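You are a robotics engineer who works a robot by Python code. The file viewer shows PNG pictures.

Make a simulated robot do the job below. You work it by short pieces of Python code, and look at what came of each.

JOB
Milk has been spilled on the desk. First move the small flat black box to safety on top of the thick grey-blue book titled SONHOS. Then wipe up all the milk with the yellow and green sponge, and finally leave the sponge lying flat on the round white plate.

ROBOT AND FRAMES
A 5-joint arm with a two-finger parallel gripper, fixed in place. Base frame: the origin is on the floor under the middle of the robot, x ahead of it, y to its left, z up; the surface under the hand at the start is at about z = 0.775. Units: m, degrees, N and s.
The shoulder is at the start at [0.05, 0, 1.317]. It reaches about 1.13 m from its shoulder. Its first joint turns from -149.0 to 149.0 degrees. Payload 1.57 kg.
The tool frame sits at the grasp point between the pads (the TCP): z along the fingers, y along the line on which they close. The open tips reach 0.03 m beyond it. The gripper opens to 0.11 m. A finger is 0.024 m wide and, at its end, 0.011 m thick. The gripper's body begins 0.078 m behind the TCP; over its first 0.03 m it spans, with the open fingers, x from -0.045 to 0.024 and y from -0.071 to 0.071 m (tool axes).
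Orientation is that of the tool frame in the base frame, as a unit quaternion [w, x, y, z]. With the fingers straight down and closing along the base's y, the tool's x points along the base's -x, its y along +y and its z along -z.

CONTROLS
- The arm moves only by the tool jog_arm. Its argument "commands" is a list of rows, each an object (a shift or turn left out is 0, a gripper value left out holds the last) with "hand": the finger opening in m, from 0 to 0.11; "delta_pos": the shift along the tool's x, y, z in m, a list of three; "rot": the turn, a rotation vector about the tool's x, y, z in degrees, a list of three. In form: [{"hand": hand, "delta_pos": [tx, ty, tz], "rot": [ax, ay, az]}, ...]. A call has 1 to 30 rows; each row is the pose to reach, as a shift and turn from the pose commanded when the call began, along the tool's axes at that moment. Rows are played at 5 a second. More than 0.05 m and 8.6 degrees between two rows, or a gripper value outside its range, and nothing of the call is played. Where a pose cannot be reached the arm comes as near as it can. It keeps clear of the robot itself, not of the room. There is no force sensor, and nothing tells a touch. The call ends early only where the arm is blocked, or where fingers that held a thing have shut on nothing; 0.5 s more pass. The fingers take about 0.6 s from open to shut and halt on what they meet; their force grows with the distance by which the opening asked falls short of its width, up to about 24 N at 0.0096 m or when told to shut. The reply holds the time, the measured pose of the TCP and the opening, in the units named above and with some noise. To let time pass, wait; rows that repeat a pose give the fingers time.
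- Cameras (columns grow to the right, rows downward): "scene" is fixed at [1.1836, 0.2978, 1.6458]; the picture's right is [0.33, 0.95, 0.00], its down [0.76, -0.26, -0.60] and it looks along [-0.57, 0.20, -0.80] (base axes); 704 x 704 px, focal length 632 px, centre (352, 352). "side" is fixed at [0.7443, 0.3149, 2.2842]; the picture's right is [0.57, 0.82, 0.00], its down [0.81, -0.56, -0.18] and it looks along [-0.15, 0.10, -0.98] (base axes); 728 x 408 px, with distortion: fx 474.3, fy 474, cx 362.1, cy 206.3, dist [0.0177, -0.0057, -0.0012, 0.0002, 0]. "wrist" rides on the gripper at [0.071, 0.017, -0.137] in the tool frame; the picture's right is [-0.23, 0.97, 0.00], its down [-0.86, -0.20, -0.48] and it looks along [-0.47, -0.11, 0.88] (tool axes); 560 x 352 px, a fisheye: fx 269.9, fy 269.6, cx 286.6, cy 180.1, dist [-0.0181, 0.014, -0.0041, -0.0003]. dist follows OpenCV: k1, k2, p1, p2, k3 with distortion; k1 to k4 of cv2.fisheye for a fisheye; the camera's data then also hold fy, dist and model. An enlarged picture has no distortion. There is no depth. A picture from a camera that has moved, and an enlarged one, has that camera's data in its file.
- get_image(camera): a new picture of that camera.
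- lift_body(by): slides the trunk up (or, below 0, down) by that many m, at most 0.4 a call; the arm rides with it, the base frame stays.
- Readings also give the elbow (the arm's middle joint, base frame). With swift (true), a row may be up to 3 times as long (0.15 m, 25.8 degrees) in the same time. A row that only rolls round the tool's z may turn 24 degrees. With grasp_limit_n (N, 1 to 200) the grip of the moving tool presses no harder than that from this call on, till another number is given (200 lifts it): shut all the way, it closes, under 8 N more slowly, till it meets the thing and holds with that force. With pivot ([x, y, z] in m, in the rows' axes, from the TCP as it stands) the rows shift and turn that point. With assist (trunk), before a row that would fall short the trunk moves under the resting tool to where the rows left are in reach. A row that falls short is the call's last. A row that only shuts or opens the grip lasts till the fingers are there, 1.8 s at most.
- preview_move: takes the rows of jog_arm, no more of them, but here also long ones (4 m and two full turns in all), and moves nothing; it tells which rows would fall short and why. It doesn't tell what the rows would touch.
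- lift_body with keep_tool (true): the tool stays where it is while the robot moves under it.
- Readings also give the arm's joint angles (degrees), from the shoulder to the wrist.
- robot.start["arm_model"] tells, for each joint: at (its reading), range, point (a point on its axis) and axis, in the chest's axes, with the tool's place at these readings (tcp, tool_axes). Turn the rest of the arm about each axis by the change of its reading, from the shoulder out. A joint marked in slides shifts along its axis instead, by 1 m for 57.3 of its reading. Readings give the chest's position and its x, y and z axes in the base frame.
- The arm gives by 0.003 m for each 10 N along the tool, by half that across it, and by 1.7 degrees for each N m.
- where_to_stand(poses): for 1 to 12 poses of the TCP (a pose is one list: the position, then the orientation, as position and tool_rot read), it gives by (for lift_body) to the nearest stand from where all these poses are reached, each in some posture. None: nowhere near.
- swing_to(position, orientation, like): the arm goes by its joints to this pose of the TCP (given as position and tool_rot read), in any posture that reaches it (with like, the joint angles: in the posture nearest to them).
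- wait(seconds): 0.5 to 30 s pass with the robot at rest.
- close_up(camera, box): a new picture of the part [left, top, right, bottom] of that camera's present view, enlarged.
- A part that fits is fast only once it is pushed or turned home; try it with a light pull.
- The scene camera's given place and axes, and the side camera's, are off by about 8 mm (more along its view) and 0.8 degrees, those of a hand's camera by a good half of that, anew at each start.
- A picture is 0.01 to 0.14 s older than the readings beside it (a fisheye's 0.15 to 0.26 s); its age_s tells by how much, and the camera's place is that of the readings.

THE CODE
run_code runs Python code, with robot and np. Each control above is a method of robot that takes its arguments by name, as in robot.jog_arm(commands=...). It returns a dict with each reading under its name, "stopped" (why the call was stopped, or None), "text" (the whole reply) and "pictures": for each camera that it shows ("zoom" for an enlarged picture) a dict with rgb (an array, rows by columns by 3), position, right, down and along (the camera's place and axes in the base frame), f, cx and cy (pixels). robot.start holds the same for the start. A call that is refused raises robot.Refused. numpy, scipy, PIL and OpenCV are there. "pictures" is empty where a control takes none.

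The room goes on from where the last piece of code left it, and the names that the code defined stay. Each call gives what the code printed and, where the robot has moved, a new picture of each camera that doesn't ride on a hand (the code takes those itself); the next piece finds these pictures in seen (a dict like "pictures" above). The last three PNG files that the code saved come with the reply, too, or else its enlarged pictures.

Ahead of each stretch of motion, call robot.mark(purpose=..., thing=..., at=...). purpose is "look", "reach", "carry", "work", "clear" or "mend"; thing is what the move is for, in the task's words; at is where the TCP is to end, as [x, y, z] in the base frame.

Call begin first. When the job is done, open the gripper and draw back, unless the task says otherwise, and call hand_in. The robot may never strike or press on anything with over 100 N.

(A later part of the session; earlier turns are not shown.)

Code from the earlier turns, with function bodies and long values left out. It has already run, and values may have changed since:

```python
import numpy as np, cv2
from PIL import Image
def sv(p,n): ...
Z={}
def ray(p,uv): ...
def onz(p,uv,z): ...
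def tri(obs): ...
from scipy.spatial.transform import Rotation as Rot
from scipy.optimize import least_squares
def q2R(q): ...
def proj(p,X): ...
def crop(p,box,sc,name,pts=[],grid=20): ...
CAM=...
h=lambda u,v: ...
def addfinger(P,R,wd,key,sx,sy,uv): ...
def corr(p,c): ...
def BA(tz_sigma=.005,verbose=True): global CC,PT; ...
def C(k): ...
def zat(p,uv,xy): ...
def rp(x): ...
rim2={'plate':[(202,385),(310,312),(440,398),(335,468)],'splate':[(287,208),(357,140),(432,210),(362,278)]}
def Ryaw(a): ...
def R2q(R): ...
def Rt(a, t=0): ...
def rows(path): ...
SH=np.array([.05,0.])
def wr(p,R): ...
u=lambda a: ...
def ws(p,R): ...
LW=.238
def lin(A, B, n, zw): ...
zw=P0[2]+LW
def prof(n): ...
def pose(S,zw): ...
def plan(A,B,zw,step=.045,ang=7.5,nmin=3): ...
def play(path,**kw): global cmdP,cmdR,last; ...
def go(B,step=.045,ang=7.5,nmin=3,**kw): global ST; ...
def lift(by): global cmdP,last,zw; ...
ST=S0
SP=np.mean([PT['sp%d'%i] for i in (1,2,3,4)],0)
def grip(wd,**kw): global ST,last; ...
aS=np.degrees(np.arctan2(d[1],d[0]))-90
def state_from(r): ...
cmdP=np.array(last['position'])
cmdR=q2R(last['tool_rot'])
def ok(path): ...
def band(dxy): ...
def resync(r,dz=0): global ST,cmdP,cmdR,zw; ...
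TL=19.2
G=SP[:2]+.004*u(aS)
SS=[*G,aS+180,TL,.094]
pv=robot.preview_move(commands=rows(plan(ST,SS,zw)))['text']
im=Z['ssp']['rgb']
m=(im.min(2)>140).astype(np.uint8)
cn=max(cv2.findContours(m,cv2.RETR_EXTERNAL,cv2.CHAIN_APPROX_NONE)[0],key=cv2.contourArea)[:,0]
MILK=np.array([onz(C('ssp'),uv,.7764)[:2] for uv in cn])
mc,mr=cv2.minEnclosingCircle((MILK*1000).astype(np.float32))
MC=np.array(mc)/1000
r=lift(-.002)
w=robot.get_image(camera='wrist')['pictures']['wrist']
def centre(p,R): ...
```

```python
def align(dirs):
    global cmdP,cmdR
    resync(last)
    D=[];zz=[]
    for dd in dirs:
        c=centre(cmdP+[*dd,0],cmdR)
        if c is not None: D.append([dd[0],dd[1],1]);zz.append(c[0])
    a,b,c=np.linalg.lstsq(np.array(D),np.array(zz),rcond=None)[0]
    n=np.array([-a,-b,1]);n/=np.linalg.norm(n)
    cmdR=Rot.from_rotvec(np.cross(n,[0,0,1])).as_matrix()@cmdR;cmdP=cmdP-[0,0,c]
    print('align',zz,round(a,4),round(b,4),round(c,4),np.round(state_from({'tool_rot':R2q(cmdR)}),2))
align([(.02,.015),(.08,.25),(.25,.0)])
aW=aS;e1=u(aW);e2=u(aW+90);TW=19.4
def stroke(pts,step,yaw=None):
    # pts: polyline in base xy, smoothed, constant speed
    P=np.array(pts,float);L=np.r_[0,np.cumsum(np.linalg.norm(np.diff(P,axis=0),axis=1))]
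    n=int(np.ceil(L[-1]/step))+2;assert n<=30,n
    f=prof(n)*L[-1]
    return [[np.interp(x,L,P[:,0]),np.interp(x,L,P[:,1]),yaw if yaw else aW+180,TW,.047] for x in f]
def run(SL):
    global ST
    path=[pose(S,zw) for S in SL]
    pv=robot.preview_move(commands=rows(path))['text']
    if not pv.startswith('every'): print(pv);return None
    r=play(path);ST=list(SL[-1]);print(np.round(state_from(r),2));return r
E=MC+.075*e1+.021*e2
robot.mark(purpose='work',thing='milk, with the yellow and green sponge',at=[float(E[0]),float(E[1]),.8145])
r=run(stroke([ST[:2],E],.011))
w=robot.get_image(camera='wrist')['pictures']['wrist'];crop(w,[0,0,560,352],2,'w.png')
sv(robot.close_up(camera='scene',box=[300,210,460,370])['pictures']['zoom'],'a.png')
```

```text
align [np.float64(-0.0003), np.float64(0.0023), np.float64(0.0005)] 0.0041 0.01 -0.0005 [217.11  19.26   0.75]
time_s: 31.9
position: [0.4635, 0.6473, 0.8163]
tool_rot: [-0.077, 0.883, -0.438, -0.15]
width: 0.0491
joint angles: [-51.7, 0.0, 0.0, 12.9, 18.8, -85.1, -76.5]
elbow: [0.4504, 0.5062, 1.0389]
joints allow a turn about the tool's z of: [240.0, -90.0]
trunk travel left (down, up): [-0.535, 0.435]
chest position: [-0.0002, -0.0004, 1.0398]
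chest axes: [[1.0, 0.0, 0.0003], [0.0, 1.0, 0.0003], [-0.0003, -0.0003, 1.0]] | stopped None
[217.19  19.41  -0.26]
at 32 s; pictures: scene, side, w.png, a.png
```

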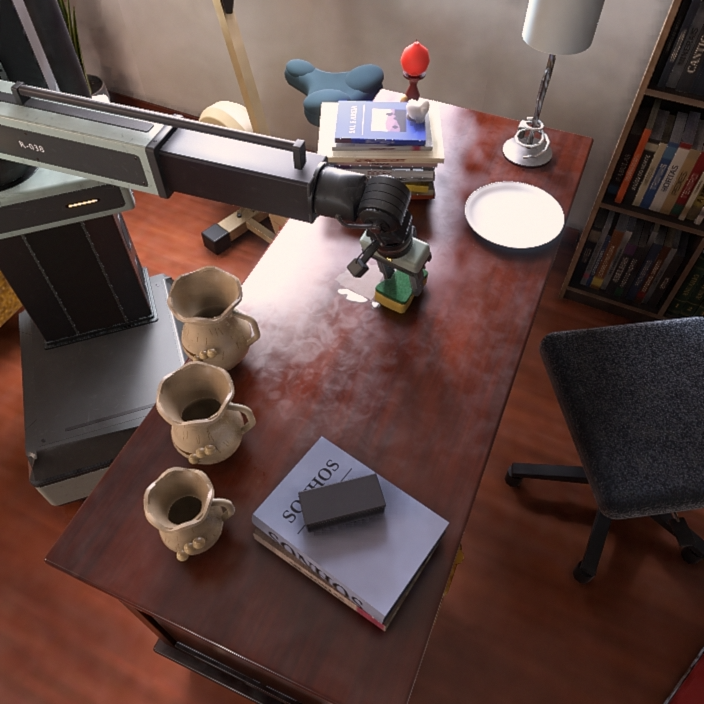

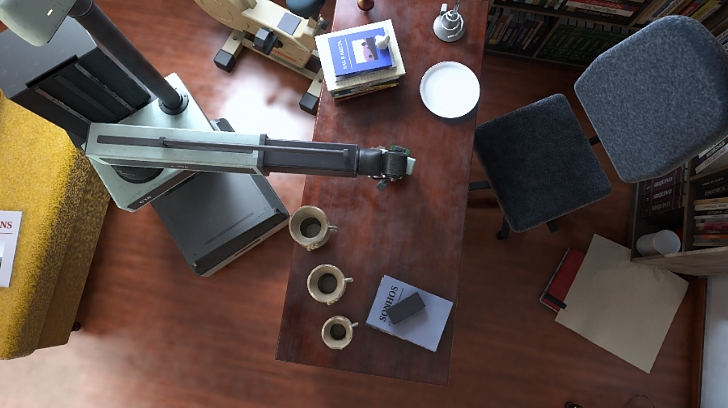

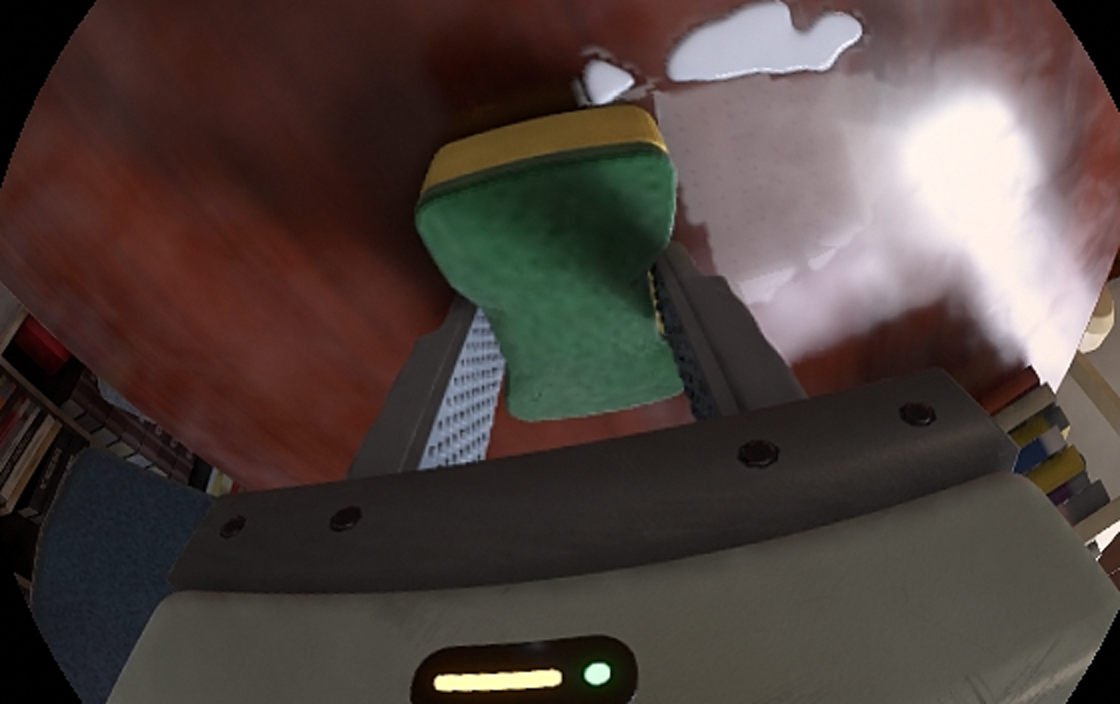

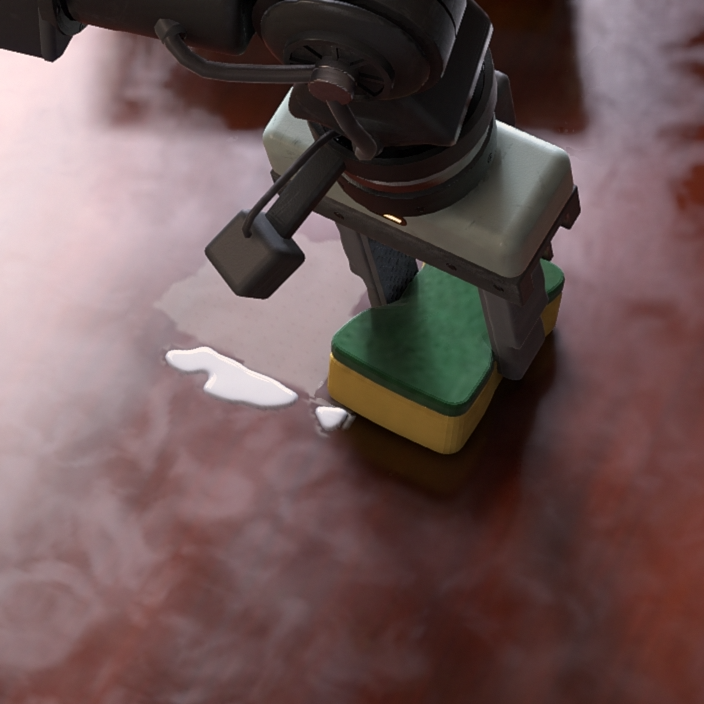

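```python
Z['t']=robot.close_up(camera='scene',box=[300,210,460,370])['pictures']['zoom'];CAM['t']='scene'
def lane(p,uv): 
    X=onz(p,uv,.776)[:2]-MC;return np.round([X@e1,X@e2],3)
for uv in [(163,357),(205,392),(265,410),(298,398),(325,435),(353,417),(155,305),(200,270),(310,240)]: print(uv,lane(C('t'),uv))
Q=lambda a,b: MC+a*e1+b*e2
pts=[ST[:2],Q(.084,.012),Q(.088,-.002),Q(.084,-.016),Q(.072,-.024),Q(-.085,-.024)]
robot.mark(purpose='work',thing='milk, with the yellow and green sponge',at=[float(pts[-1][0]),float(pts[-1][1]),.8145])
r=run(stroke(pts,.011))
w=robot.get_image(camera='wrist')['pictures']['wrist'];crop(w,[0,0,560,352],2,'w.png')
sv(robot.close_up(camera='scene',box=[290,210,450,370])['pictures']['zoom'],'a.png')
sv(robot.close_up(camera='side',box=[310,120,440,210])['pictures']['zoom'],'b.png')
```

```text
(163, 357) [-0.029 -0.043]
(205, 392) [-0.003 -0.05 ]
(265, 410) [ 0.023 -0.044]
(298, 398) [ 0.031 -0.031]
(325, 435) [ 0.051 -0.042]
(353, 417) [ 0.056 -0.027]
(155, 305) [-0.049 -0.02 ]
(200, 270) [-0.044  0.008]
(310, 240) [-0.014  0.05 ]
time_s: 36.6
position: [0.3654, 0.5159, 0.8164]
tool_rot: [-0.08, 0.884, -0.436, -0.148]
width: 0.0491
joint angles: [-51.4, 0.0, 0.0, 3.3, 18.7, -84.7, -76.8]
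elbow: [0.3479, 0.373, 1.0408]
joints allow a turn about the tool's z of: [250.0, -90.0]
trunk travel left (down, up): [-0.535, 0.435]
chest position: [-0.0001, -0.0003, 1.0407]
chest axes: [[1.0, 0.0, 0.0], [0.0, 1.0, 0.0], [0.0, 0.0, 1.0]] | stopped None
[217.37  19.36  -0.71]
at 37 s; pictures: scene, side, w.png, a.png, b.png
```

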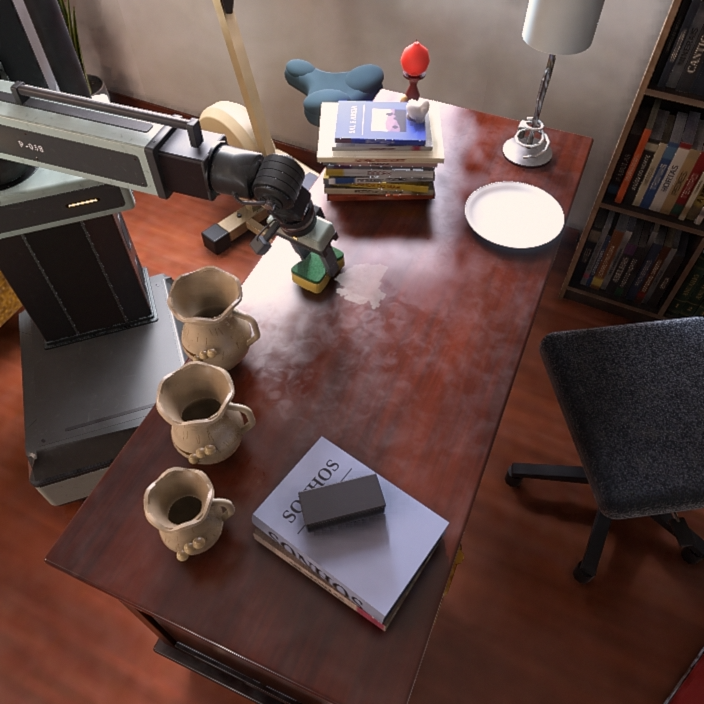

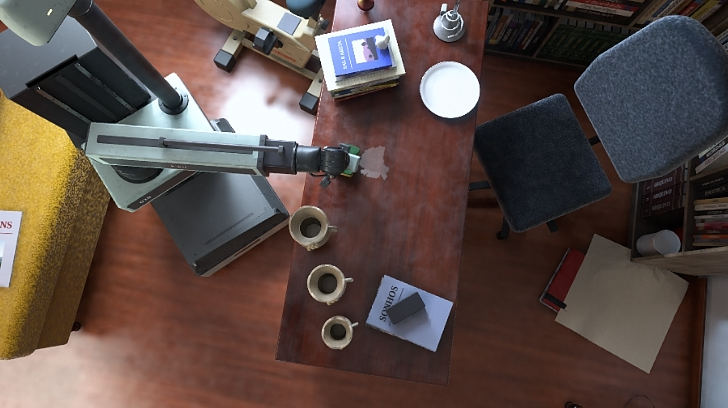

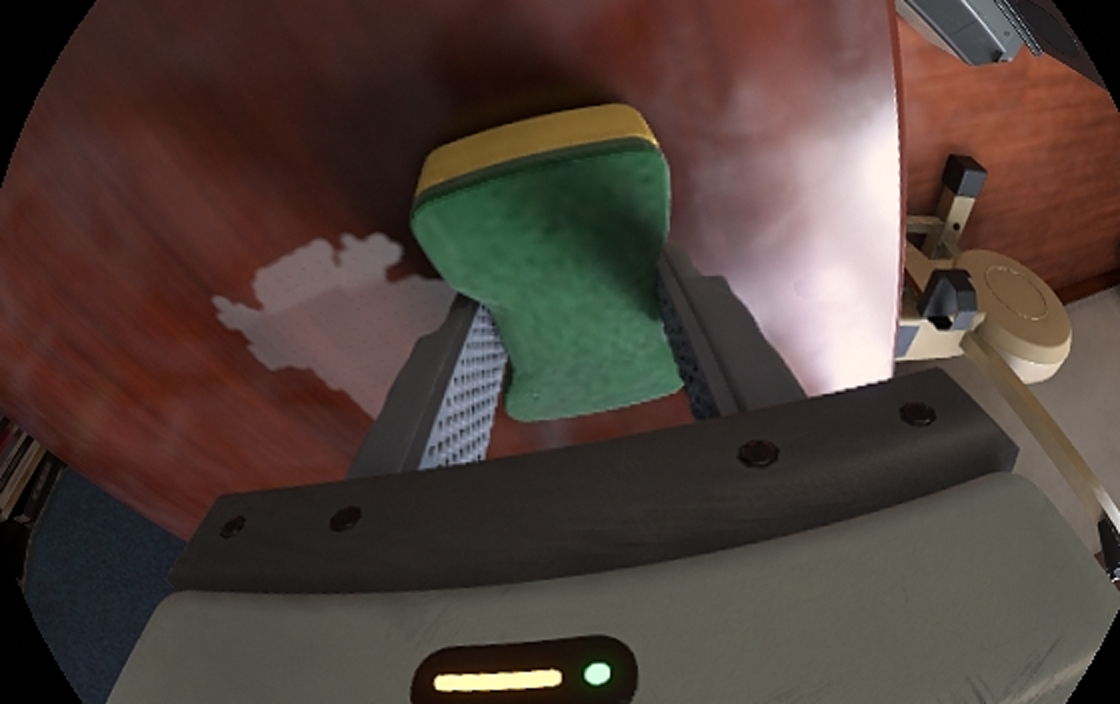

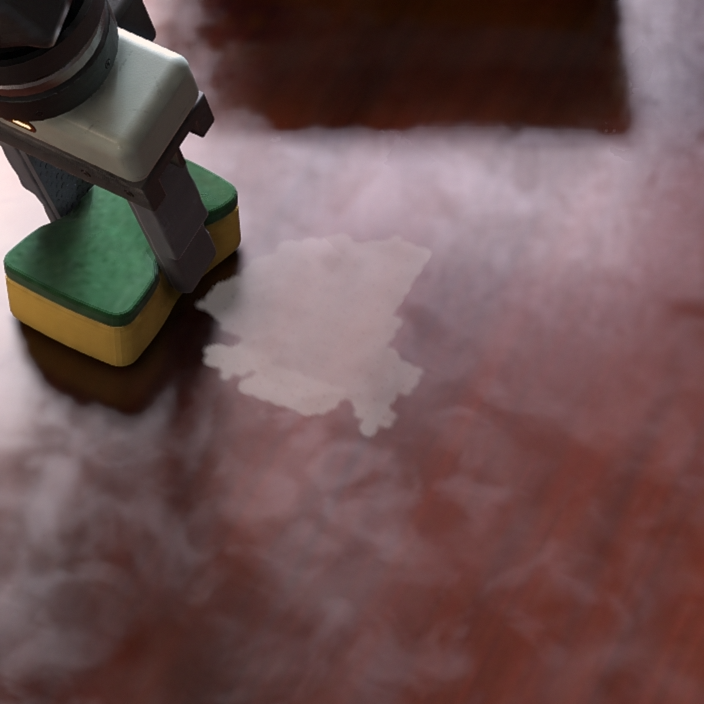

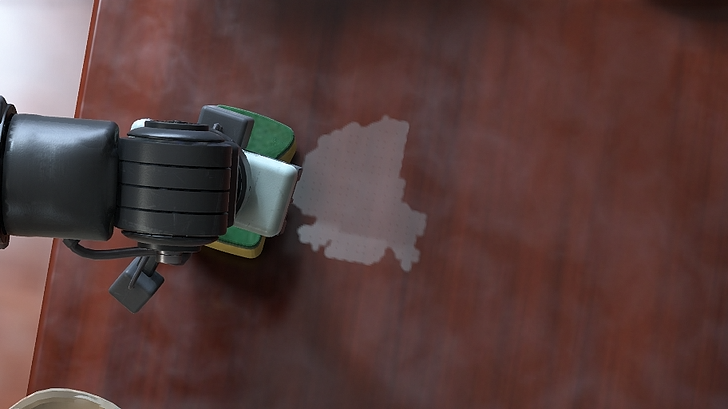

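```python
F0=robot.close_up(camera='side',box=[310,120,440,210])['pictures']['zoom']
ROLL=.6
def Rt(a,t=0): return Ryaw(a)@Rot.from_rotvec([-np.radians(ROLL),0,0]).as_matrix()@Rot.from_rotvec([0,-np.radians(t),0]).as_matrix()
Z['F0']=F0;CAM['F0']='side'
for uv in [(408,122),(385,116),(426,217),(407,271),(370,266),(298,232),(293,200),(320,140)]: print(uv,lane(C('F0'),uv))
E=Q(.10,.02)
robot.mark(purpose='work',thing='milk, with the yellow and green sponge',at=[float(E[0]),float(E[1]),.812])
r=lift(-.003)
align([(.01,.01),(.02,.22),(.22,.02)])
r=run(stroke([ST[:2],Q(-.088,-.005),Q(-.083,.012),Q(-.07,.02),E],.013))
w=robot.get_image(camera='wrist')['pictures']['wrist'];crop(w,[0,0,560,352],2,'w.png')
sv(robot.close_up(camera='scene',box=[300,210,460,370])['pictures']['zoom'],'a.png')
```

```text
(408, 122) [0.018 0.063]
(385, 116) [0.    0.062]
(426, 217) [ 0.052 -0.   ]
(407, 271) [ 0.051 -0.043]
(370, 266) [ 0.025 -0.048]
(298, 232) [-0.032 -0.04 ]
(293, 200) [-0.043 -0.019]
(320, 140) [-0.039  0.03 ]
time_s: 37.2
position: [0.3642, 0.5148, 0.8121]
tool_rot: [-0.081, 0.883, -0.437, -0.149]
width: 0.0492
joint angles: [-51.3, 0.0, 0.0, 3.3, 18.8, -84.7, -76.9]
elbow: [0.3481, 0.3744, 1.0362]
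trunk travel left (down, up): [-0.532, 0.438]
chest position: [0.0002, -0.0008, 1.037]
chest axes: [[1.0, 0.0, 0.0002], [0.0, 1.0, 0.0002], [-0.0002, -0.0002, 1.0]] | stopped None
cmd [0.3643 0.516  0.8116]
align [np.float64(-0.0002), np.float64(0.002), np.float64(0.0016)] 0.0081 0.0101 -0.0004 [217.21  19.34  -0.02]
time_s: 41.5
position: [0.4836, 0.6622, 0.8129]
tool_rot: [-0.072, 0.883, -0.438, -0.154]
width: 0.0494
joint angles: [-51.2, 0.0, 0.0, 14.4, 19.0, -85.9, -76.7]
elbow: [0.4705, 0.5237, 1.0357]
joints allow a turn about the tool's z of: [250.0, -90.0]
trunk travel left (down, up): [-0.532, 0.438]
chest position: [-0.0, -0.001, 1.0371]
chest axes: [[1.0, 0.0, 0.0004], [0.0, 1.0, 0.0004], [-0.0004, -0.0004, 1.0]] | stopped None
[217.31  19.57   0.44]
at 41 s; pictures: scene, side, w.png, a.png
```

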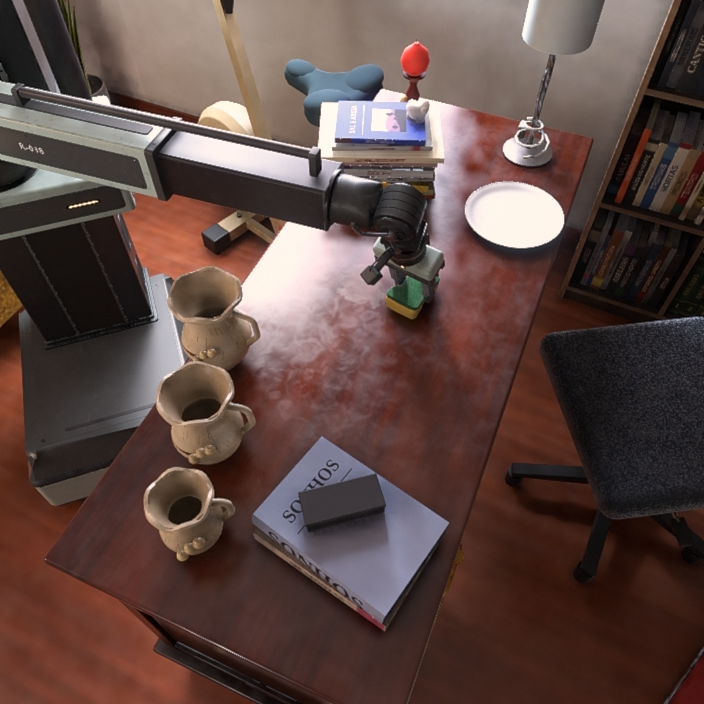

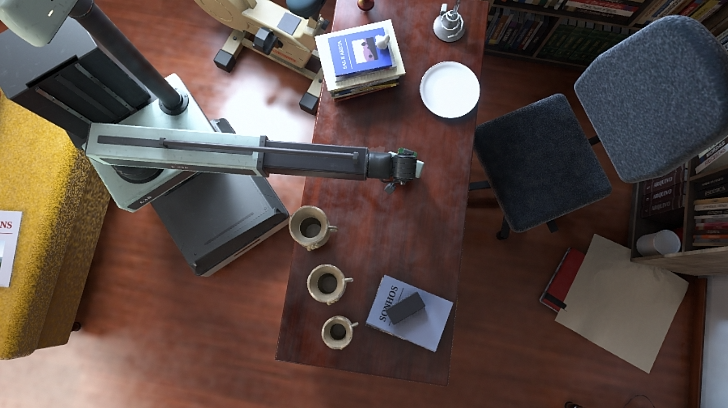

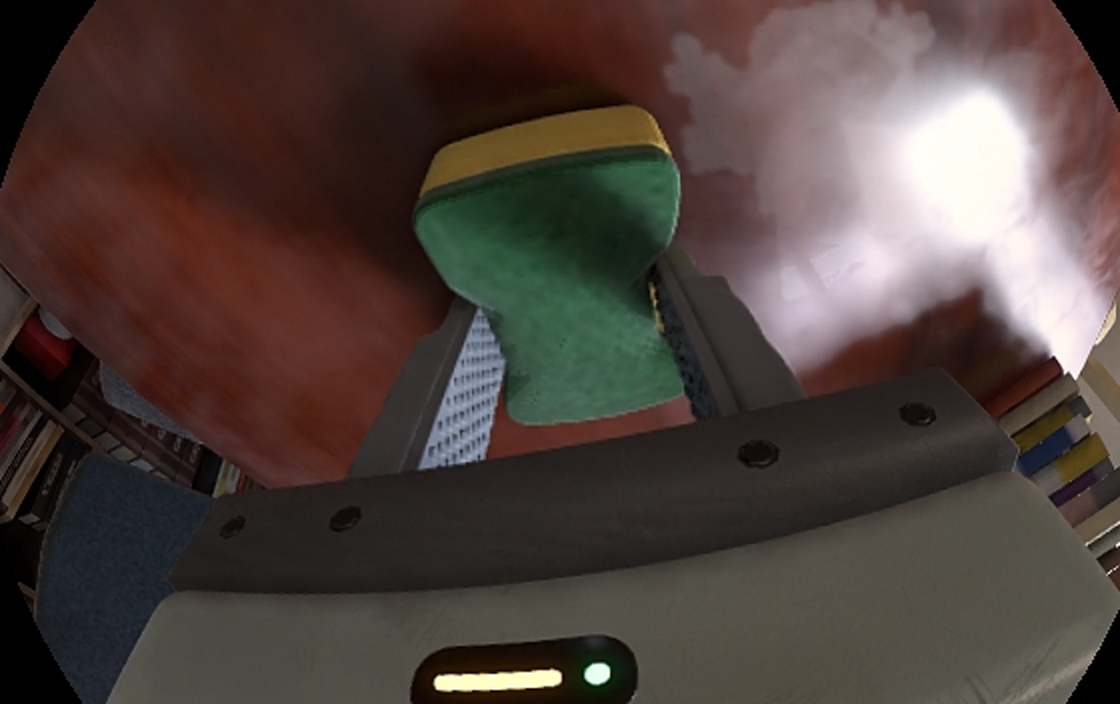

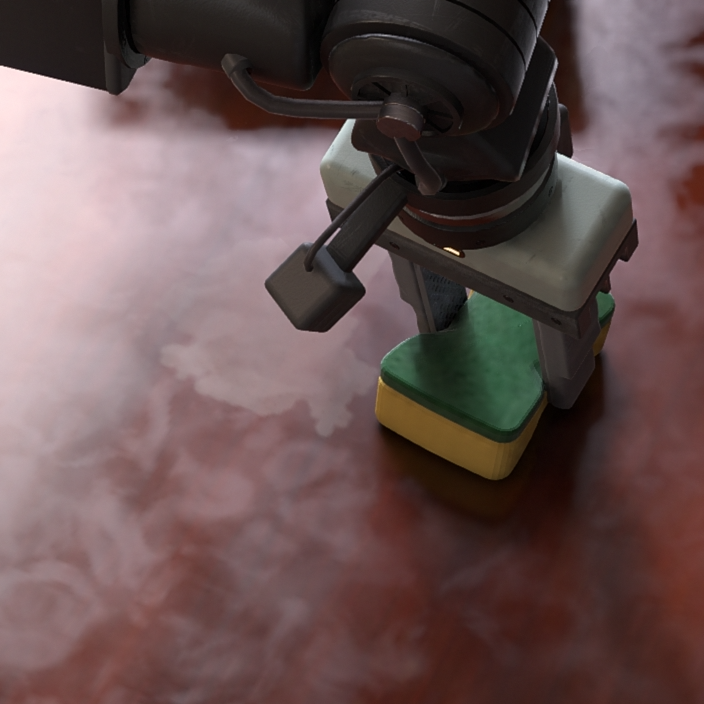

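```python
E=Q(-.085,-.018)
robot.mark(purpose='work',thing='milk, with the yellow and green sponge',at=[float(E[0]),float(E[1]),.812])
r=run(stroke([ST[:2],Q(.102,.005),Q(.097,-.010),Q(.085,-.018),E],.013))
w=robot.get_image(camera='wrist')['pictures']['wrist'];crop(w,[0,0,560,352],2,'w.png')
sv(robot.close_up(camera='scene',box=[290,210,450,370])['pictures']['zoom'],'a.png')
F1=robot.close_up(camera='side',box=[310,120,440,210])['pictures']['zoom'];sv(F1,'b.png')
```

```text
time_s: 45.6
position: [0.3623, 0.5221, 0.8126]
tool_rot: [-0.076, 0.883, -0.439, -0.151]
width: 0.0494
joint angles: [-51.9, 0.0, 0.0, 3.5, 18.9, -84.9, -76.1]
elbow: [0.3481, 0.3784, 1.0381]
joints allow a turn about the tool's z of: [240.0, -90.0]
trunk travel left (down, up): [-0.532, 0.438]
chest position: [0.0004, -0.0007, 1.0371]
chest axes: [[1.0, 0.0, 0.0001], [0.0, 1.0, 0.0001], [-0.0001, -0.0001, 1.0]] | stopped None
[217.11  19.45  -0.09]
at 46 s; pictures: scene, side, w.png, a.png, b.png
```

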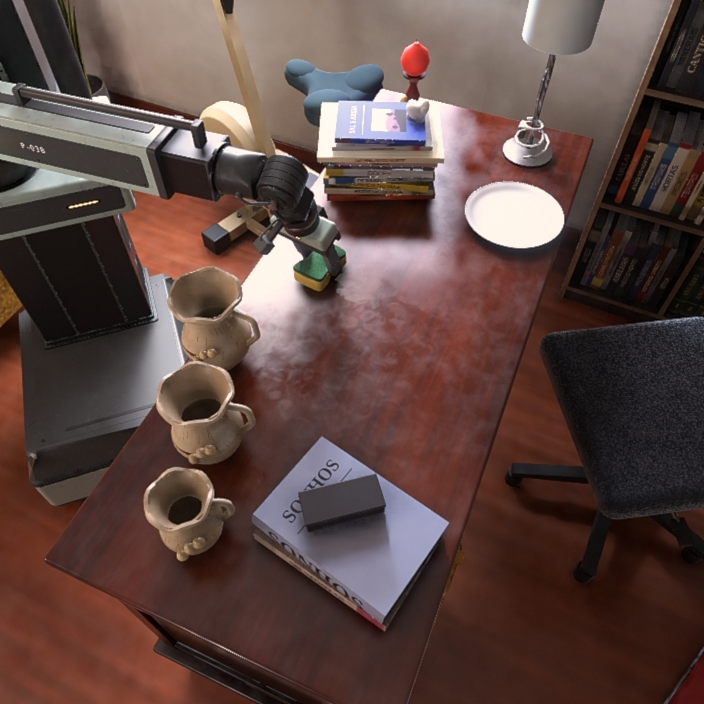

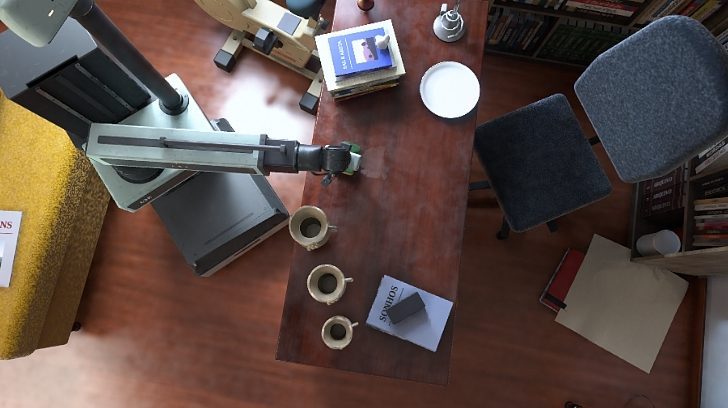

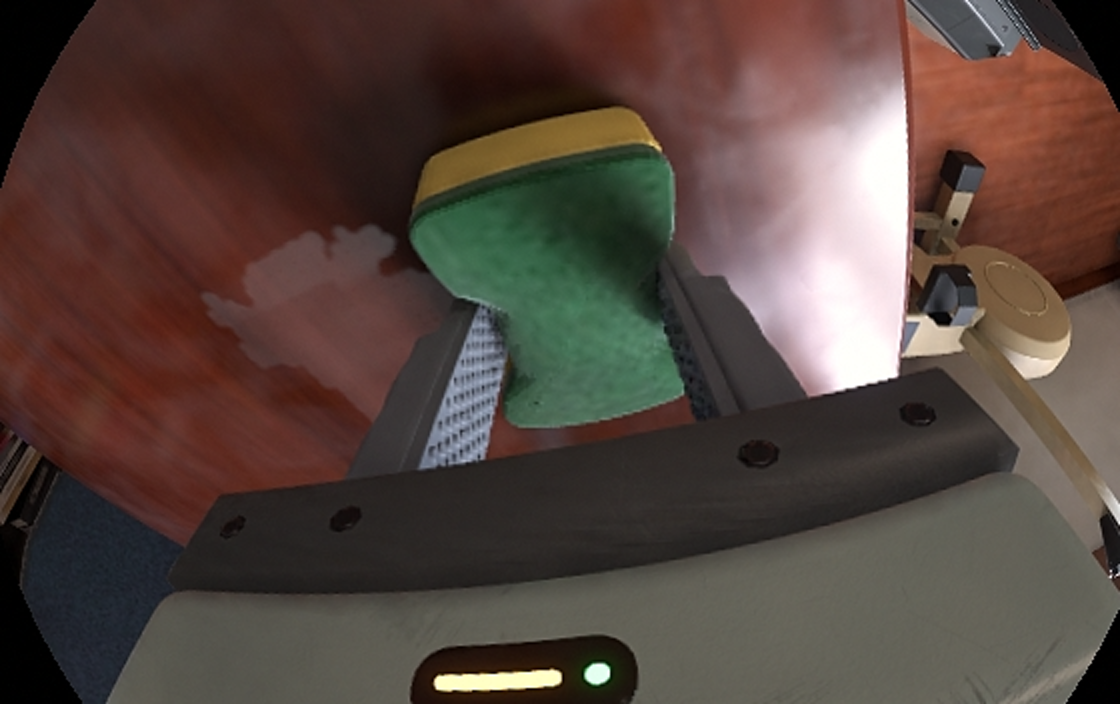

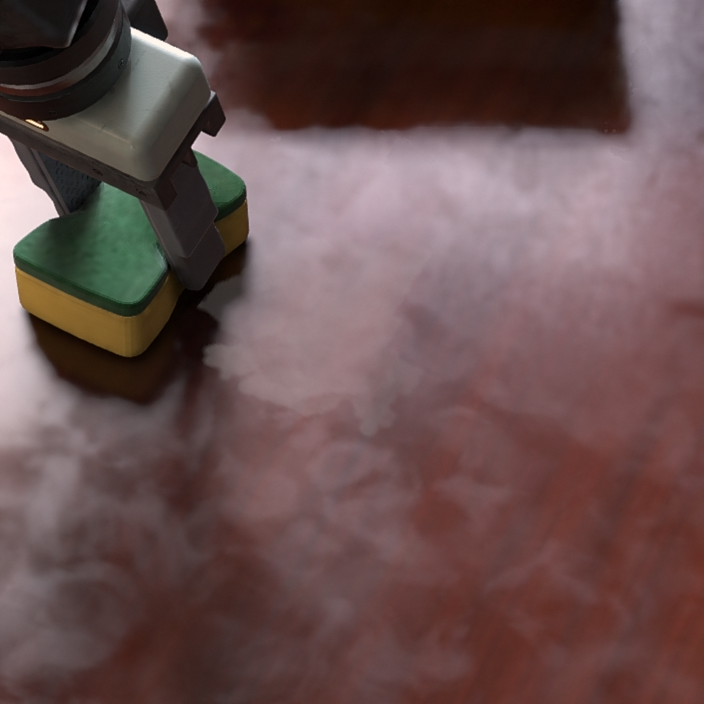

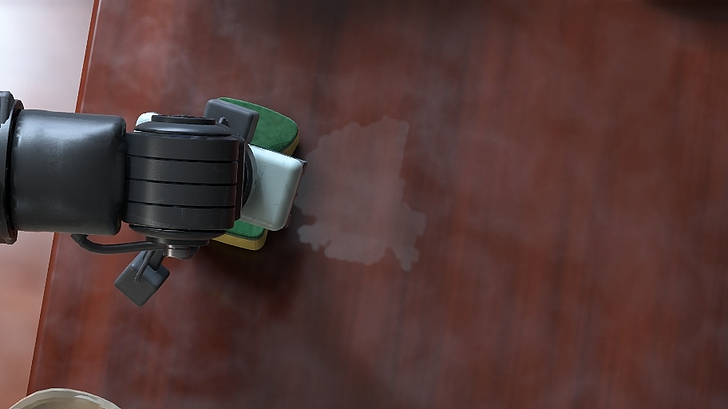

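```python
a=cv2.GaussianBlur(F0['rgb'].astype(float),(0,0),2);b=cv2.GaussianBlur(F1['rgb'].astype(float),(0,0),2)
for l in np.arange(-.07,.081,.01):
    uv=proj(C('F0'),[*Q(.008,l),.776]).round().astype(int)
    print(round(l,2),a[uv[1],uv[0]].round(),b[uv[1],uv[0]].round(),(a-b)[uv[1],uv[0],1].round(1))
o=least_squares(rp,[.4,.9,.79,.1]);PL=o.x[:2].copy();print(o.x)
o2=least_squares(lambda x:[np.linalg.norm(onz(C(k),uv,x[2])[:2]-x[:2])-x[3] for k in rim2 for uv in rim2[k]],[.4,.9,.79,.1]);print(o2.x)
```

```text
-0.07 [83. 52. 49.] [79. 50. 48.] 1.4
-0.06 [86. 56. 53.] [83. 55. 52.] 0.8
-0.05 [93. 67. 65.] [88. 60. 57.] 7.2
-0.04 [120. 112. 116.] [100.  82.  83.] 30.1
-0.03 [120. 108. 113.] [102.  81.  82.] 27.6
-0.02 [111.  96. 100.] [99. 75. 76.] 21.4
-0.01 [111.  97. 100.] [99. 75. 75.] 21.3
0.0 [113.  98. 103.] [100.  78.  79.] 20.6
0.01 [115. 100. 104.] [103.  79.  80.] 21.3
0.02 [114.  97. 100.] [102.  74.  75.] 22.3
0.03 [113.  97.  99.] [101.  73.  73.] 23.5
0.04 [115.  97. 100.] [103.  73.  72.] 23.7
0.05 [112.  94.  96.] [99. 68. 66.] 25.5
0.06 [111.  90.  92.] [98. 66. 64.] 23.7
0.07 [90. 53. 50.] [89. 53. 50.] 0.0
0.08 [88. 56. 53.] [87. 56. 53.] 0.2
[0.3573 0.934  0.7971 0.0993]
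[0.357  0.9342 0.7841 0.054 ]
at 46 s; pictures: none, as the robot has not moved
```

```python
azP=np.degrees(np.arctan2(PL[1],PL[0]-.05))
TP=SH+(.897+LW*np.sin(np.radians(TW)))*u(azP);print(TP,PL)
robot.mark(purpose='carry',thing='yellow and green sponge',at=[float(TP[0]),float(TP[1]),.825])
r=lift(.055)
align([(.01,.01),(-.02,.36),(.25,.02)])
for rr in (.898,.897,.896,.895,.894,.892):
    TP=SH+(rr+LW*np.sin(np.radians(TW)))*u(azP);SPL=[*TP,azP+90,TW,.047]
    S2=[*(TP+.001*u(azP)),azP+90,TW,.047]
    if ok(plan(ST,S2,zw,step=.04)): print(rr);break
else: raise SystemExit('no')
r=go(SPL,step=.04);print(state_from(r))
w=robot.get_image(camera='wrist')['pictures']['wrist'];Z['W8']=w;CAM['W8']='wrist'
crop(w,[0,0,560,352],2,'w.png',[proj(C('W8'),[*(PL+.0993*u(a)),.7971]) for a in range(0,360,20)]+[proj(C('W8'),[*(PL+.054*u(a)),.7841]) for a in range(0,360,30)])
sv(robot.close_up(camera='scene',box=[440,110,600,270])['pictures']['zoom'],'a.png')
F2=robot.close_up(camera='side',box=[310,120,440,210])['pictures']['zoom'];sv(F2,'b.png')
```

```text
[0.355  0.9272] [0.3573 0.934 ]
time_s: 46.8
position: [0.3601, 0.5217, 0.8671]
tool_rot: [-0.074, 0.883, -0.439, -0.15]
width: 0.049
joint angles: [-52.0, 0.0, 0.0, 3.6, 18.8, -85.3, -76.0]
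elbow: [0.3439, 0.3793, 1.0924]
trunk travel left (down, up): [-0.587, 0.383]
chest position: [-0.0007, 0.0006, 1.0923]
chest axes: [[1.0, 0.0, 0.0], [0.0, 1.0, -0.0001], [0.0, 0.0001, 1.0]] | stopped None
cmd [0.3607 0.5208 0.8669]
align [np.float64(-0.0002), np.float64(0.0), np.float64(0.0019)] 0.0087 0.0013 -0.0003 [217.14  19.49   0.5 ]
0.898
time_s: 50.1
position: [0.3558, 0.9274, 0.8669]
tool_rot: [0.137, -0.577, 0.799, 0.103]
width: 0.049
joint angles: [-71.7, 0.0, 0.0, 21.5, 0.4, -70.2, -0.1]
elbow: [0.2996, 0.7561, 1.0905]
joints allow a turn about the tool's z of: [170.0, -170.0]
trunk travel left (down, up): [-0.587, 0.383]
chest position: [-0.0004, -0.0001, 1.0921]
chest axes: [[1.0, 0.0, 0.0], [0.0, 1.0, 0.0], [0.0, 0.0, 1.0]] | stopped None
(np.float64(161.73474159760897), np.float64(19.72761700682043), np.float64(0.3719326693710541))
at 50 s; pictures: scene, side, w.png, a.png, b.png
```

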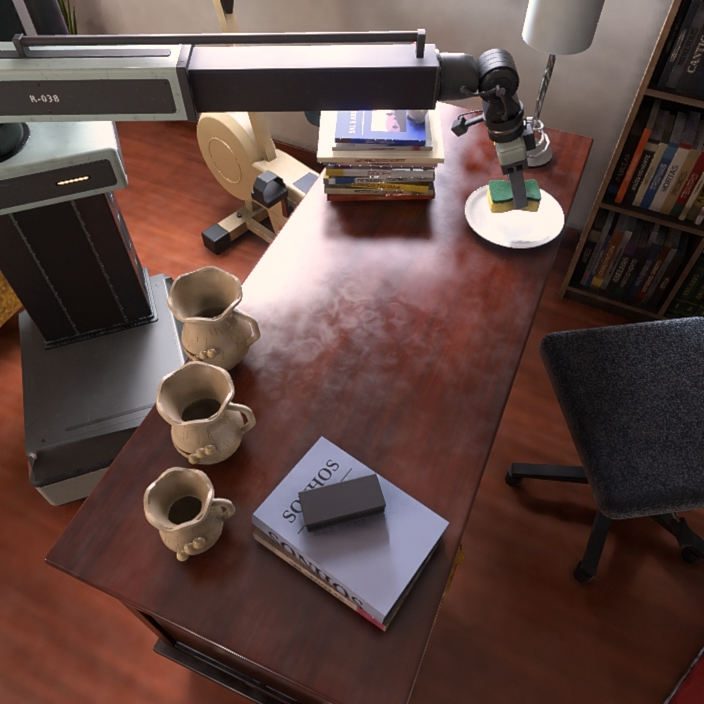

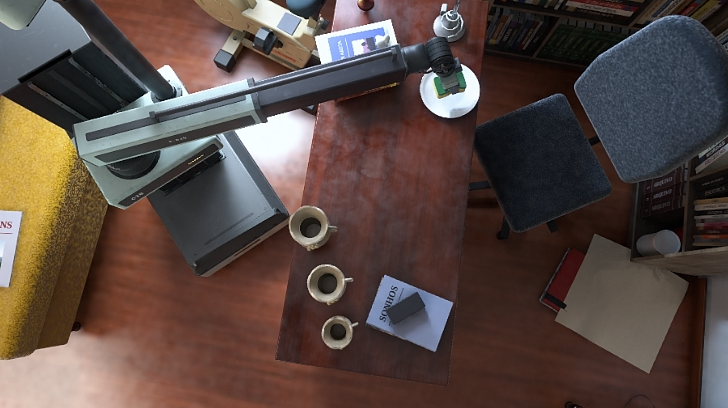

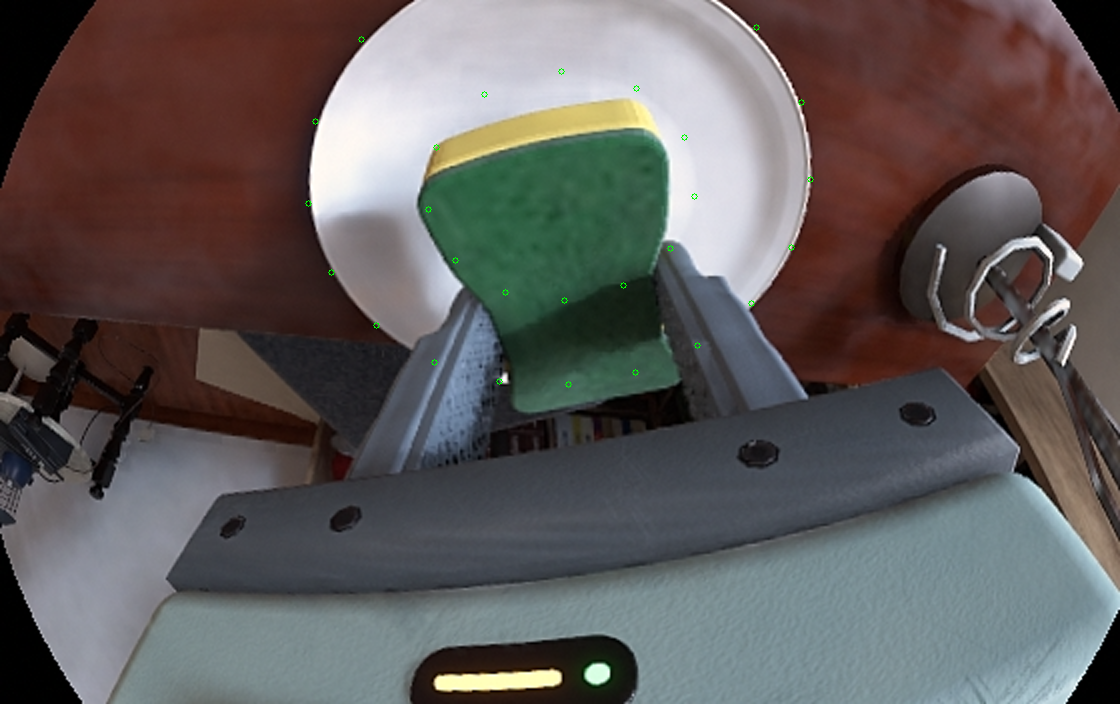

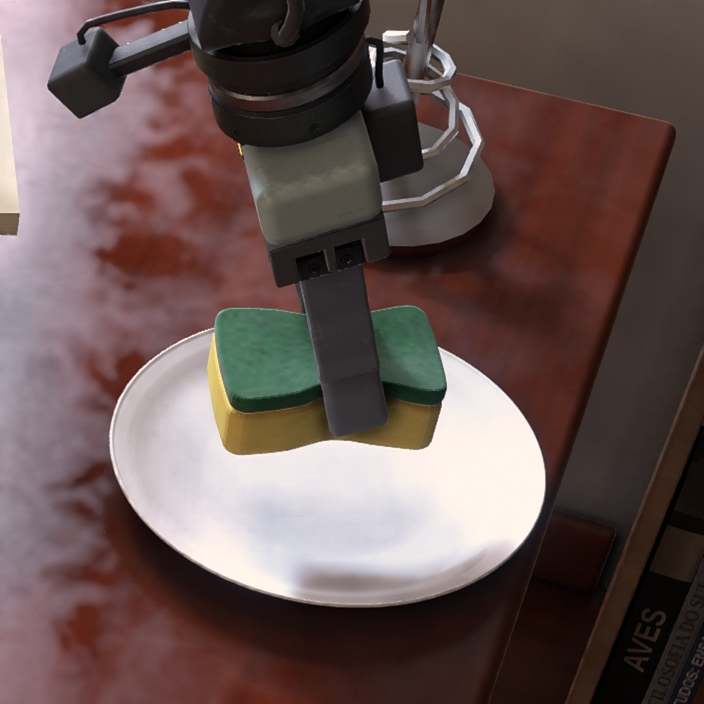

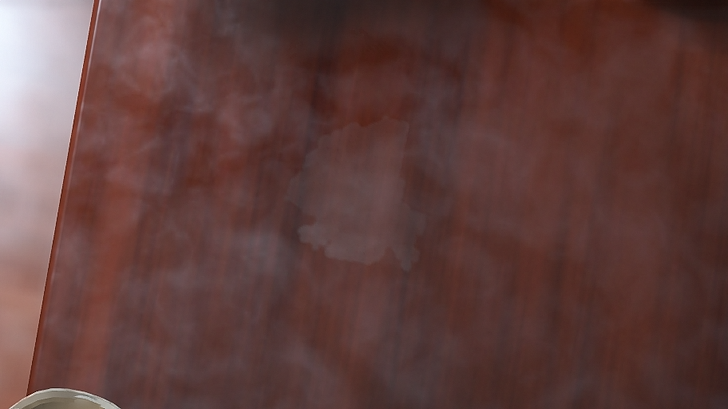

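```python
r=lift(-.0415)
w=robot.get_image(camera='wrist')['pictures']['wrist'];crop(w,[0,0,560,352],2,'w.png')
sv(robot.close_up(camera='scene',box=[450,140,580,270])['pictures']['zoom'],'a.png')
```

```text
time_s: 51.2
position: [0.3563, 0.9279, 0.826]
tool_rot: [0.138, -0.578, 0.798, 0.104]
width: 0.049
joint angles: [-71.6, 0.0, 0.0, 21.5, 0.5, -70.1, -0.2]
elbow: [0.3033, 0.7537, 1.049]
trunk travel left (down, up): [-0.546, 0.424]
chest position: [-0.0005, 0.0001, 1.0506]
chest axes: [[1.0, 0.0, 0.0], [0.0, 1.0, -0.0001], [0.0, 0.0001, 1.0]] | stopped None
cmd [0.3553 0.9281 0.8258]
at 51 s; pictures: scene, side, w.png, a.png
```

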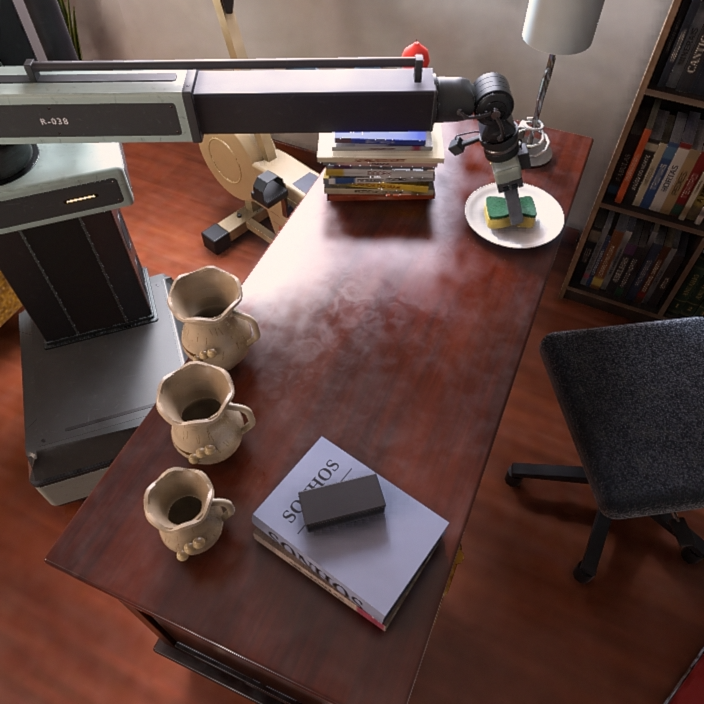

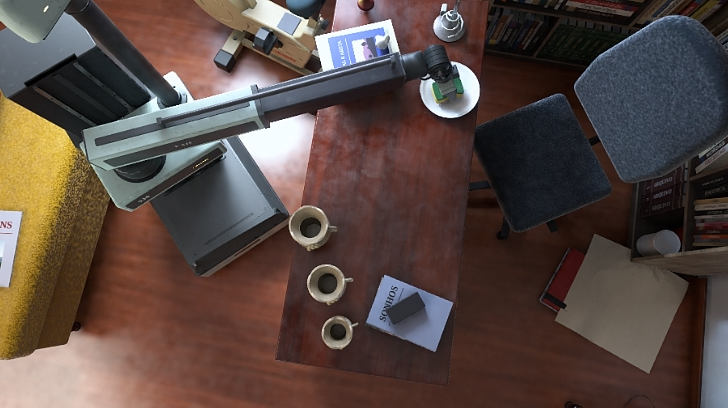

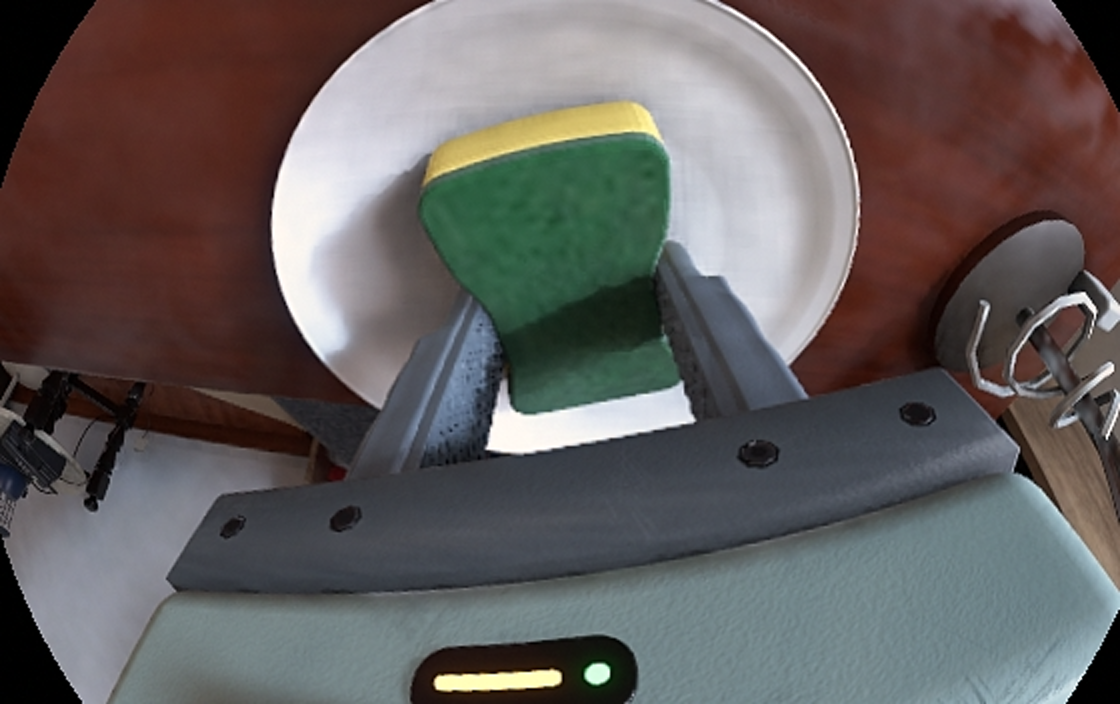

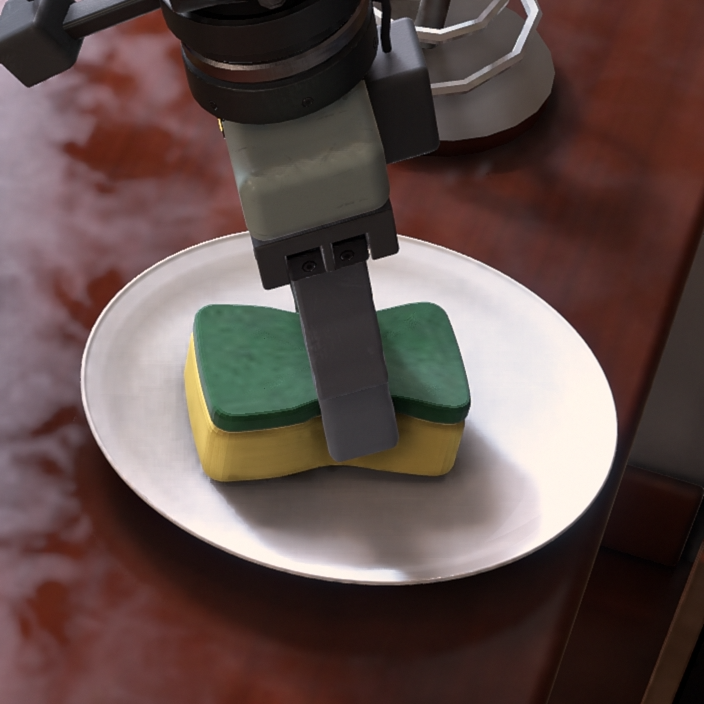

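```python
robot.mark(purpose='clear',thing='yellow and green sponge',at=[float(TP[0]),float(TP[1]),.976])
r=grip(.09)
r=lift(.15)
sv(robot.close_up(camera='scene',box=[450,140,580,270])['pictures']['zoom'],'a.png')
F3=robot.close_up(camera='side',box=[290,100,470,215])['pictures']['zoom'];sv(F3,'b.png')
n=robot.get_image(camera='scene')['pictures']['scene']['rgb']
Image.fromarray(np.hstack([((n.astype(float)+Z['scene0']['rgb'])/2).astype(np.uint8),robot.close_up(camera='scene',box=[230,410,470,650])['pictures']['zoom']['rgb']])).save('c.png')
```

```text
time_s: 52.1
position: [0.3562, 0.9279, 0.826]
tool_rot: [0.137, -0.578, 0.798, 0.104]
width: 0.0897
joint angles: [-71.6, 0.0, 0.0, 21.5, 0.5, -70.1, -0.2]
elbow: [0.3033, 0.7537, 1.049]
joints allow a turn about the tool's z of: [170.0, -170.0]
trunk travel left (down, up): [-0.546, 0.424]
chest position: [-0.0005, 0.0001, 1.0507]
chest axes: [[1.0, 0.0, 0.0], [0.0, 1.0, -0.0001], [0.0, 0.0001, 1.0]] | stopped None
time_s: 54.4
position: [0.3563, 0.9282, 0.9767]
tool_rot: [0.137, -0.578, 0.798, 0.104]
width: 0.0897
joint angles: [-71.7, 0.0, 0.0, 21.5, 0.5, -70.2, -0.2]
elbow: [0.3009, 0.7571, 1.1994]
trunk travel left (down, up): [-0.696, 0.274]
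chest position: [-0.0003, 0.0003, 1.2014]
chest axes: [[1.0, 0.0, 0.0], [0.0, 1.0, -0.0001], [0.0, 0.0001, 1.0]] | stopped None
cmd [0.3553 0.9281 0.9758]
at 54 s; pictures: scene, side, a.png, b.png, c.png
```

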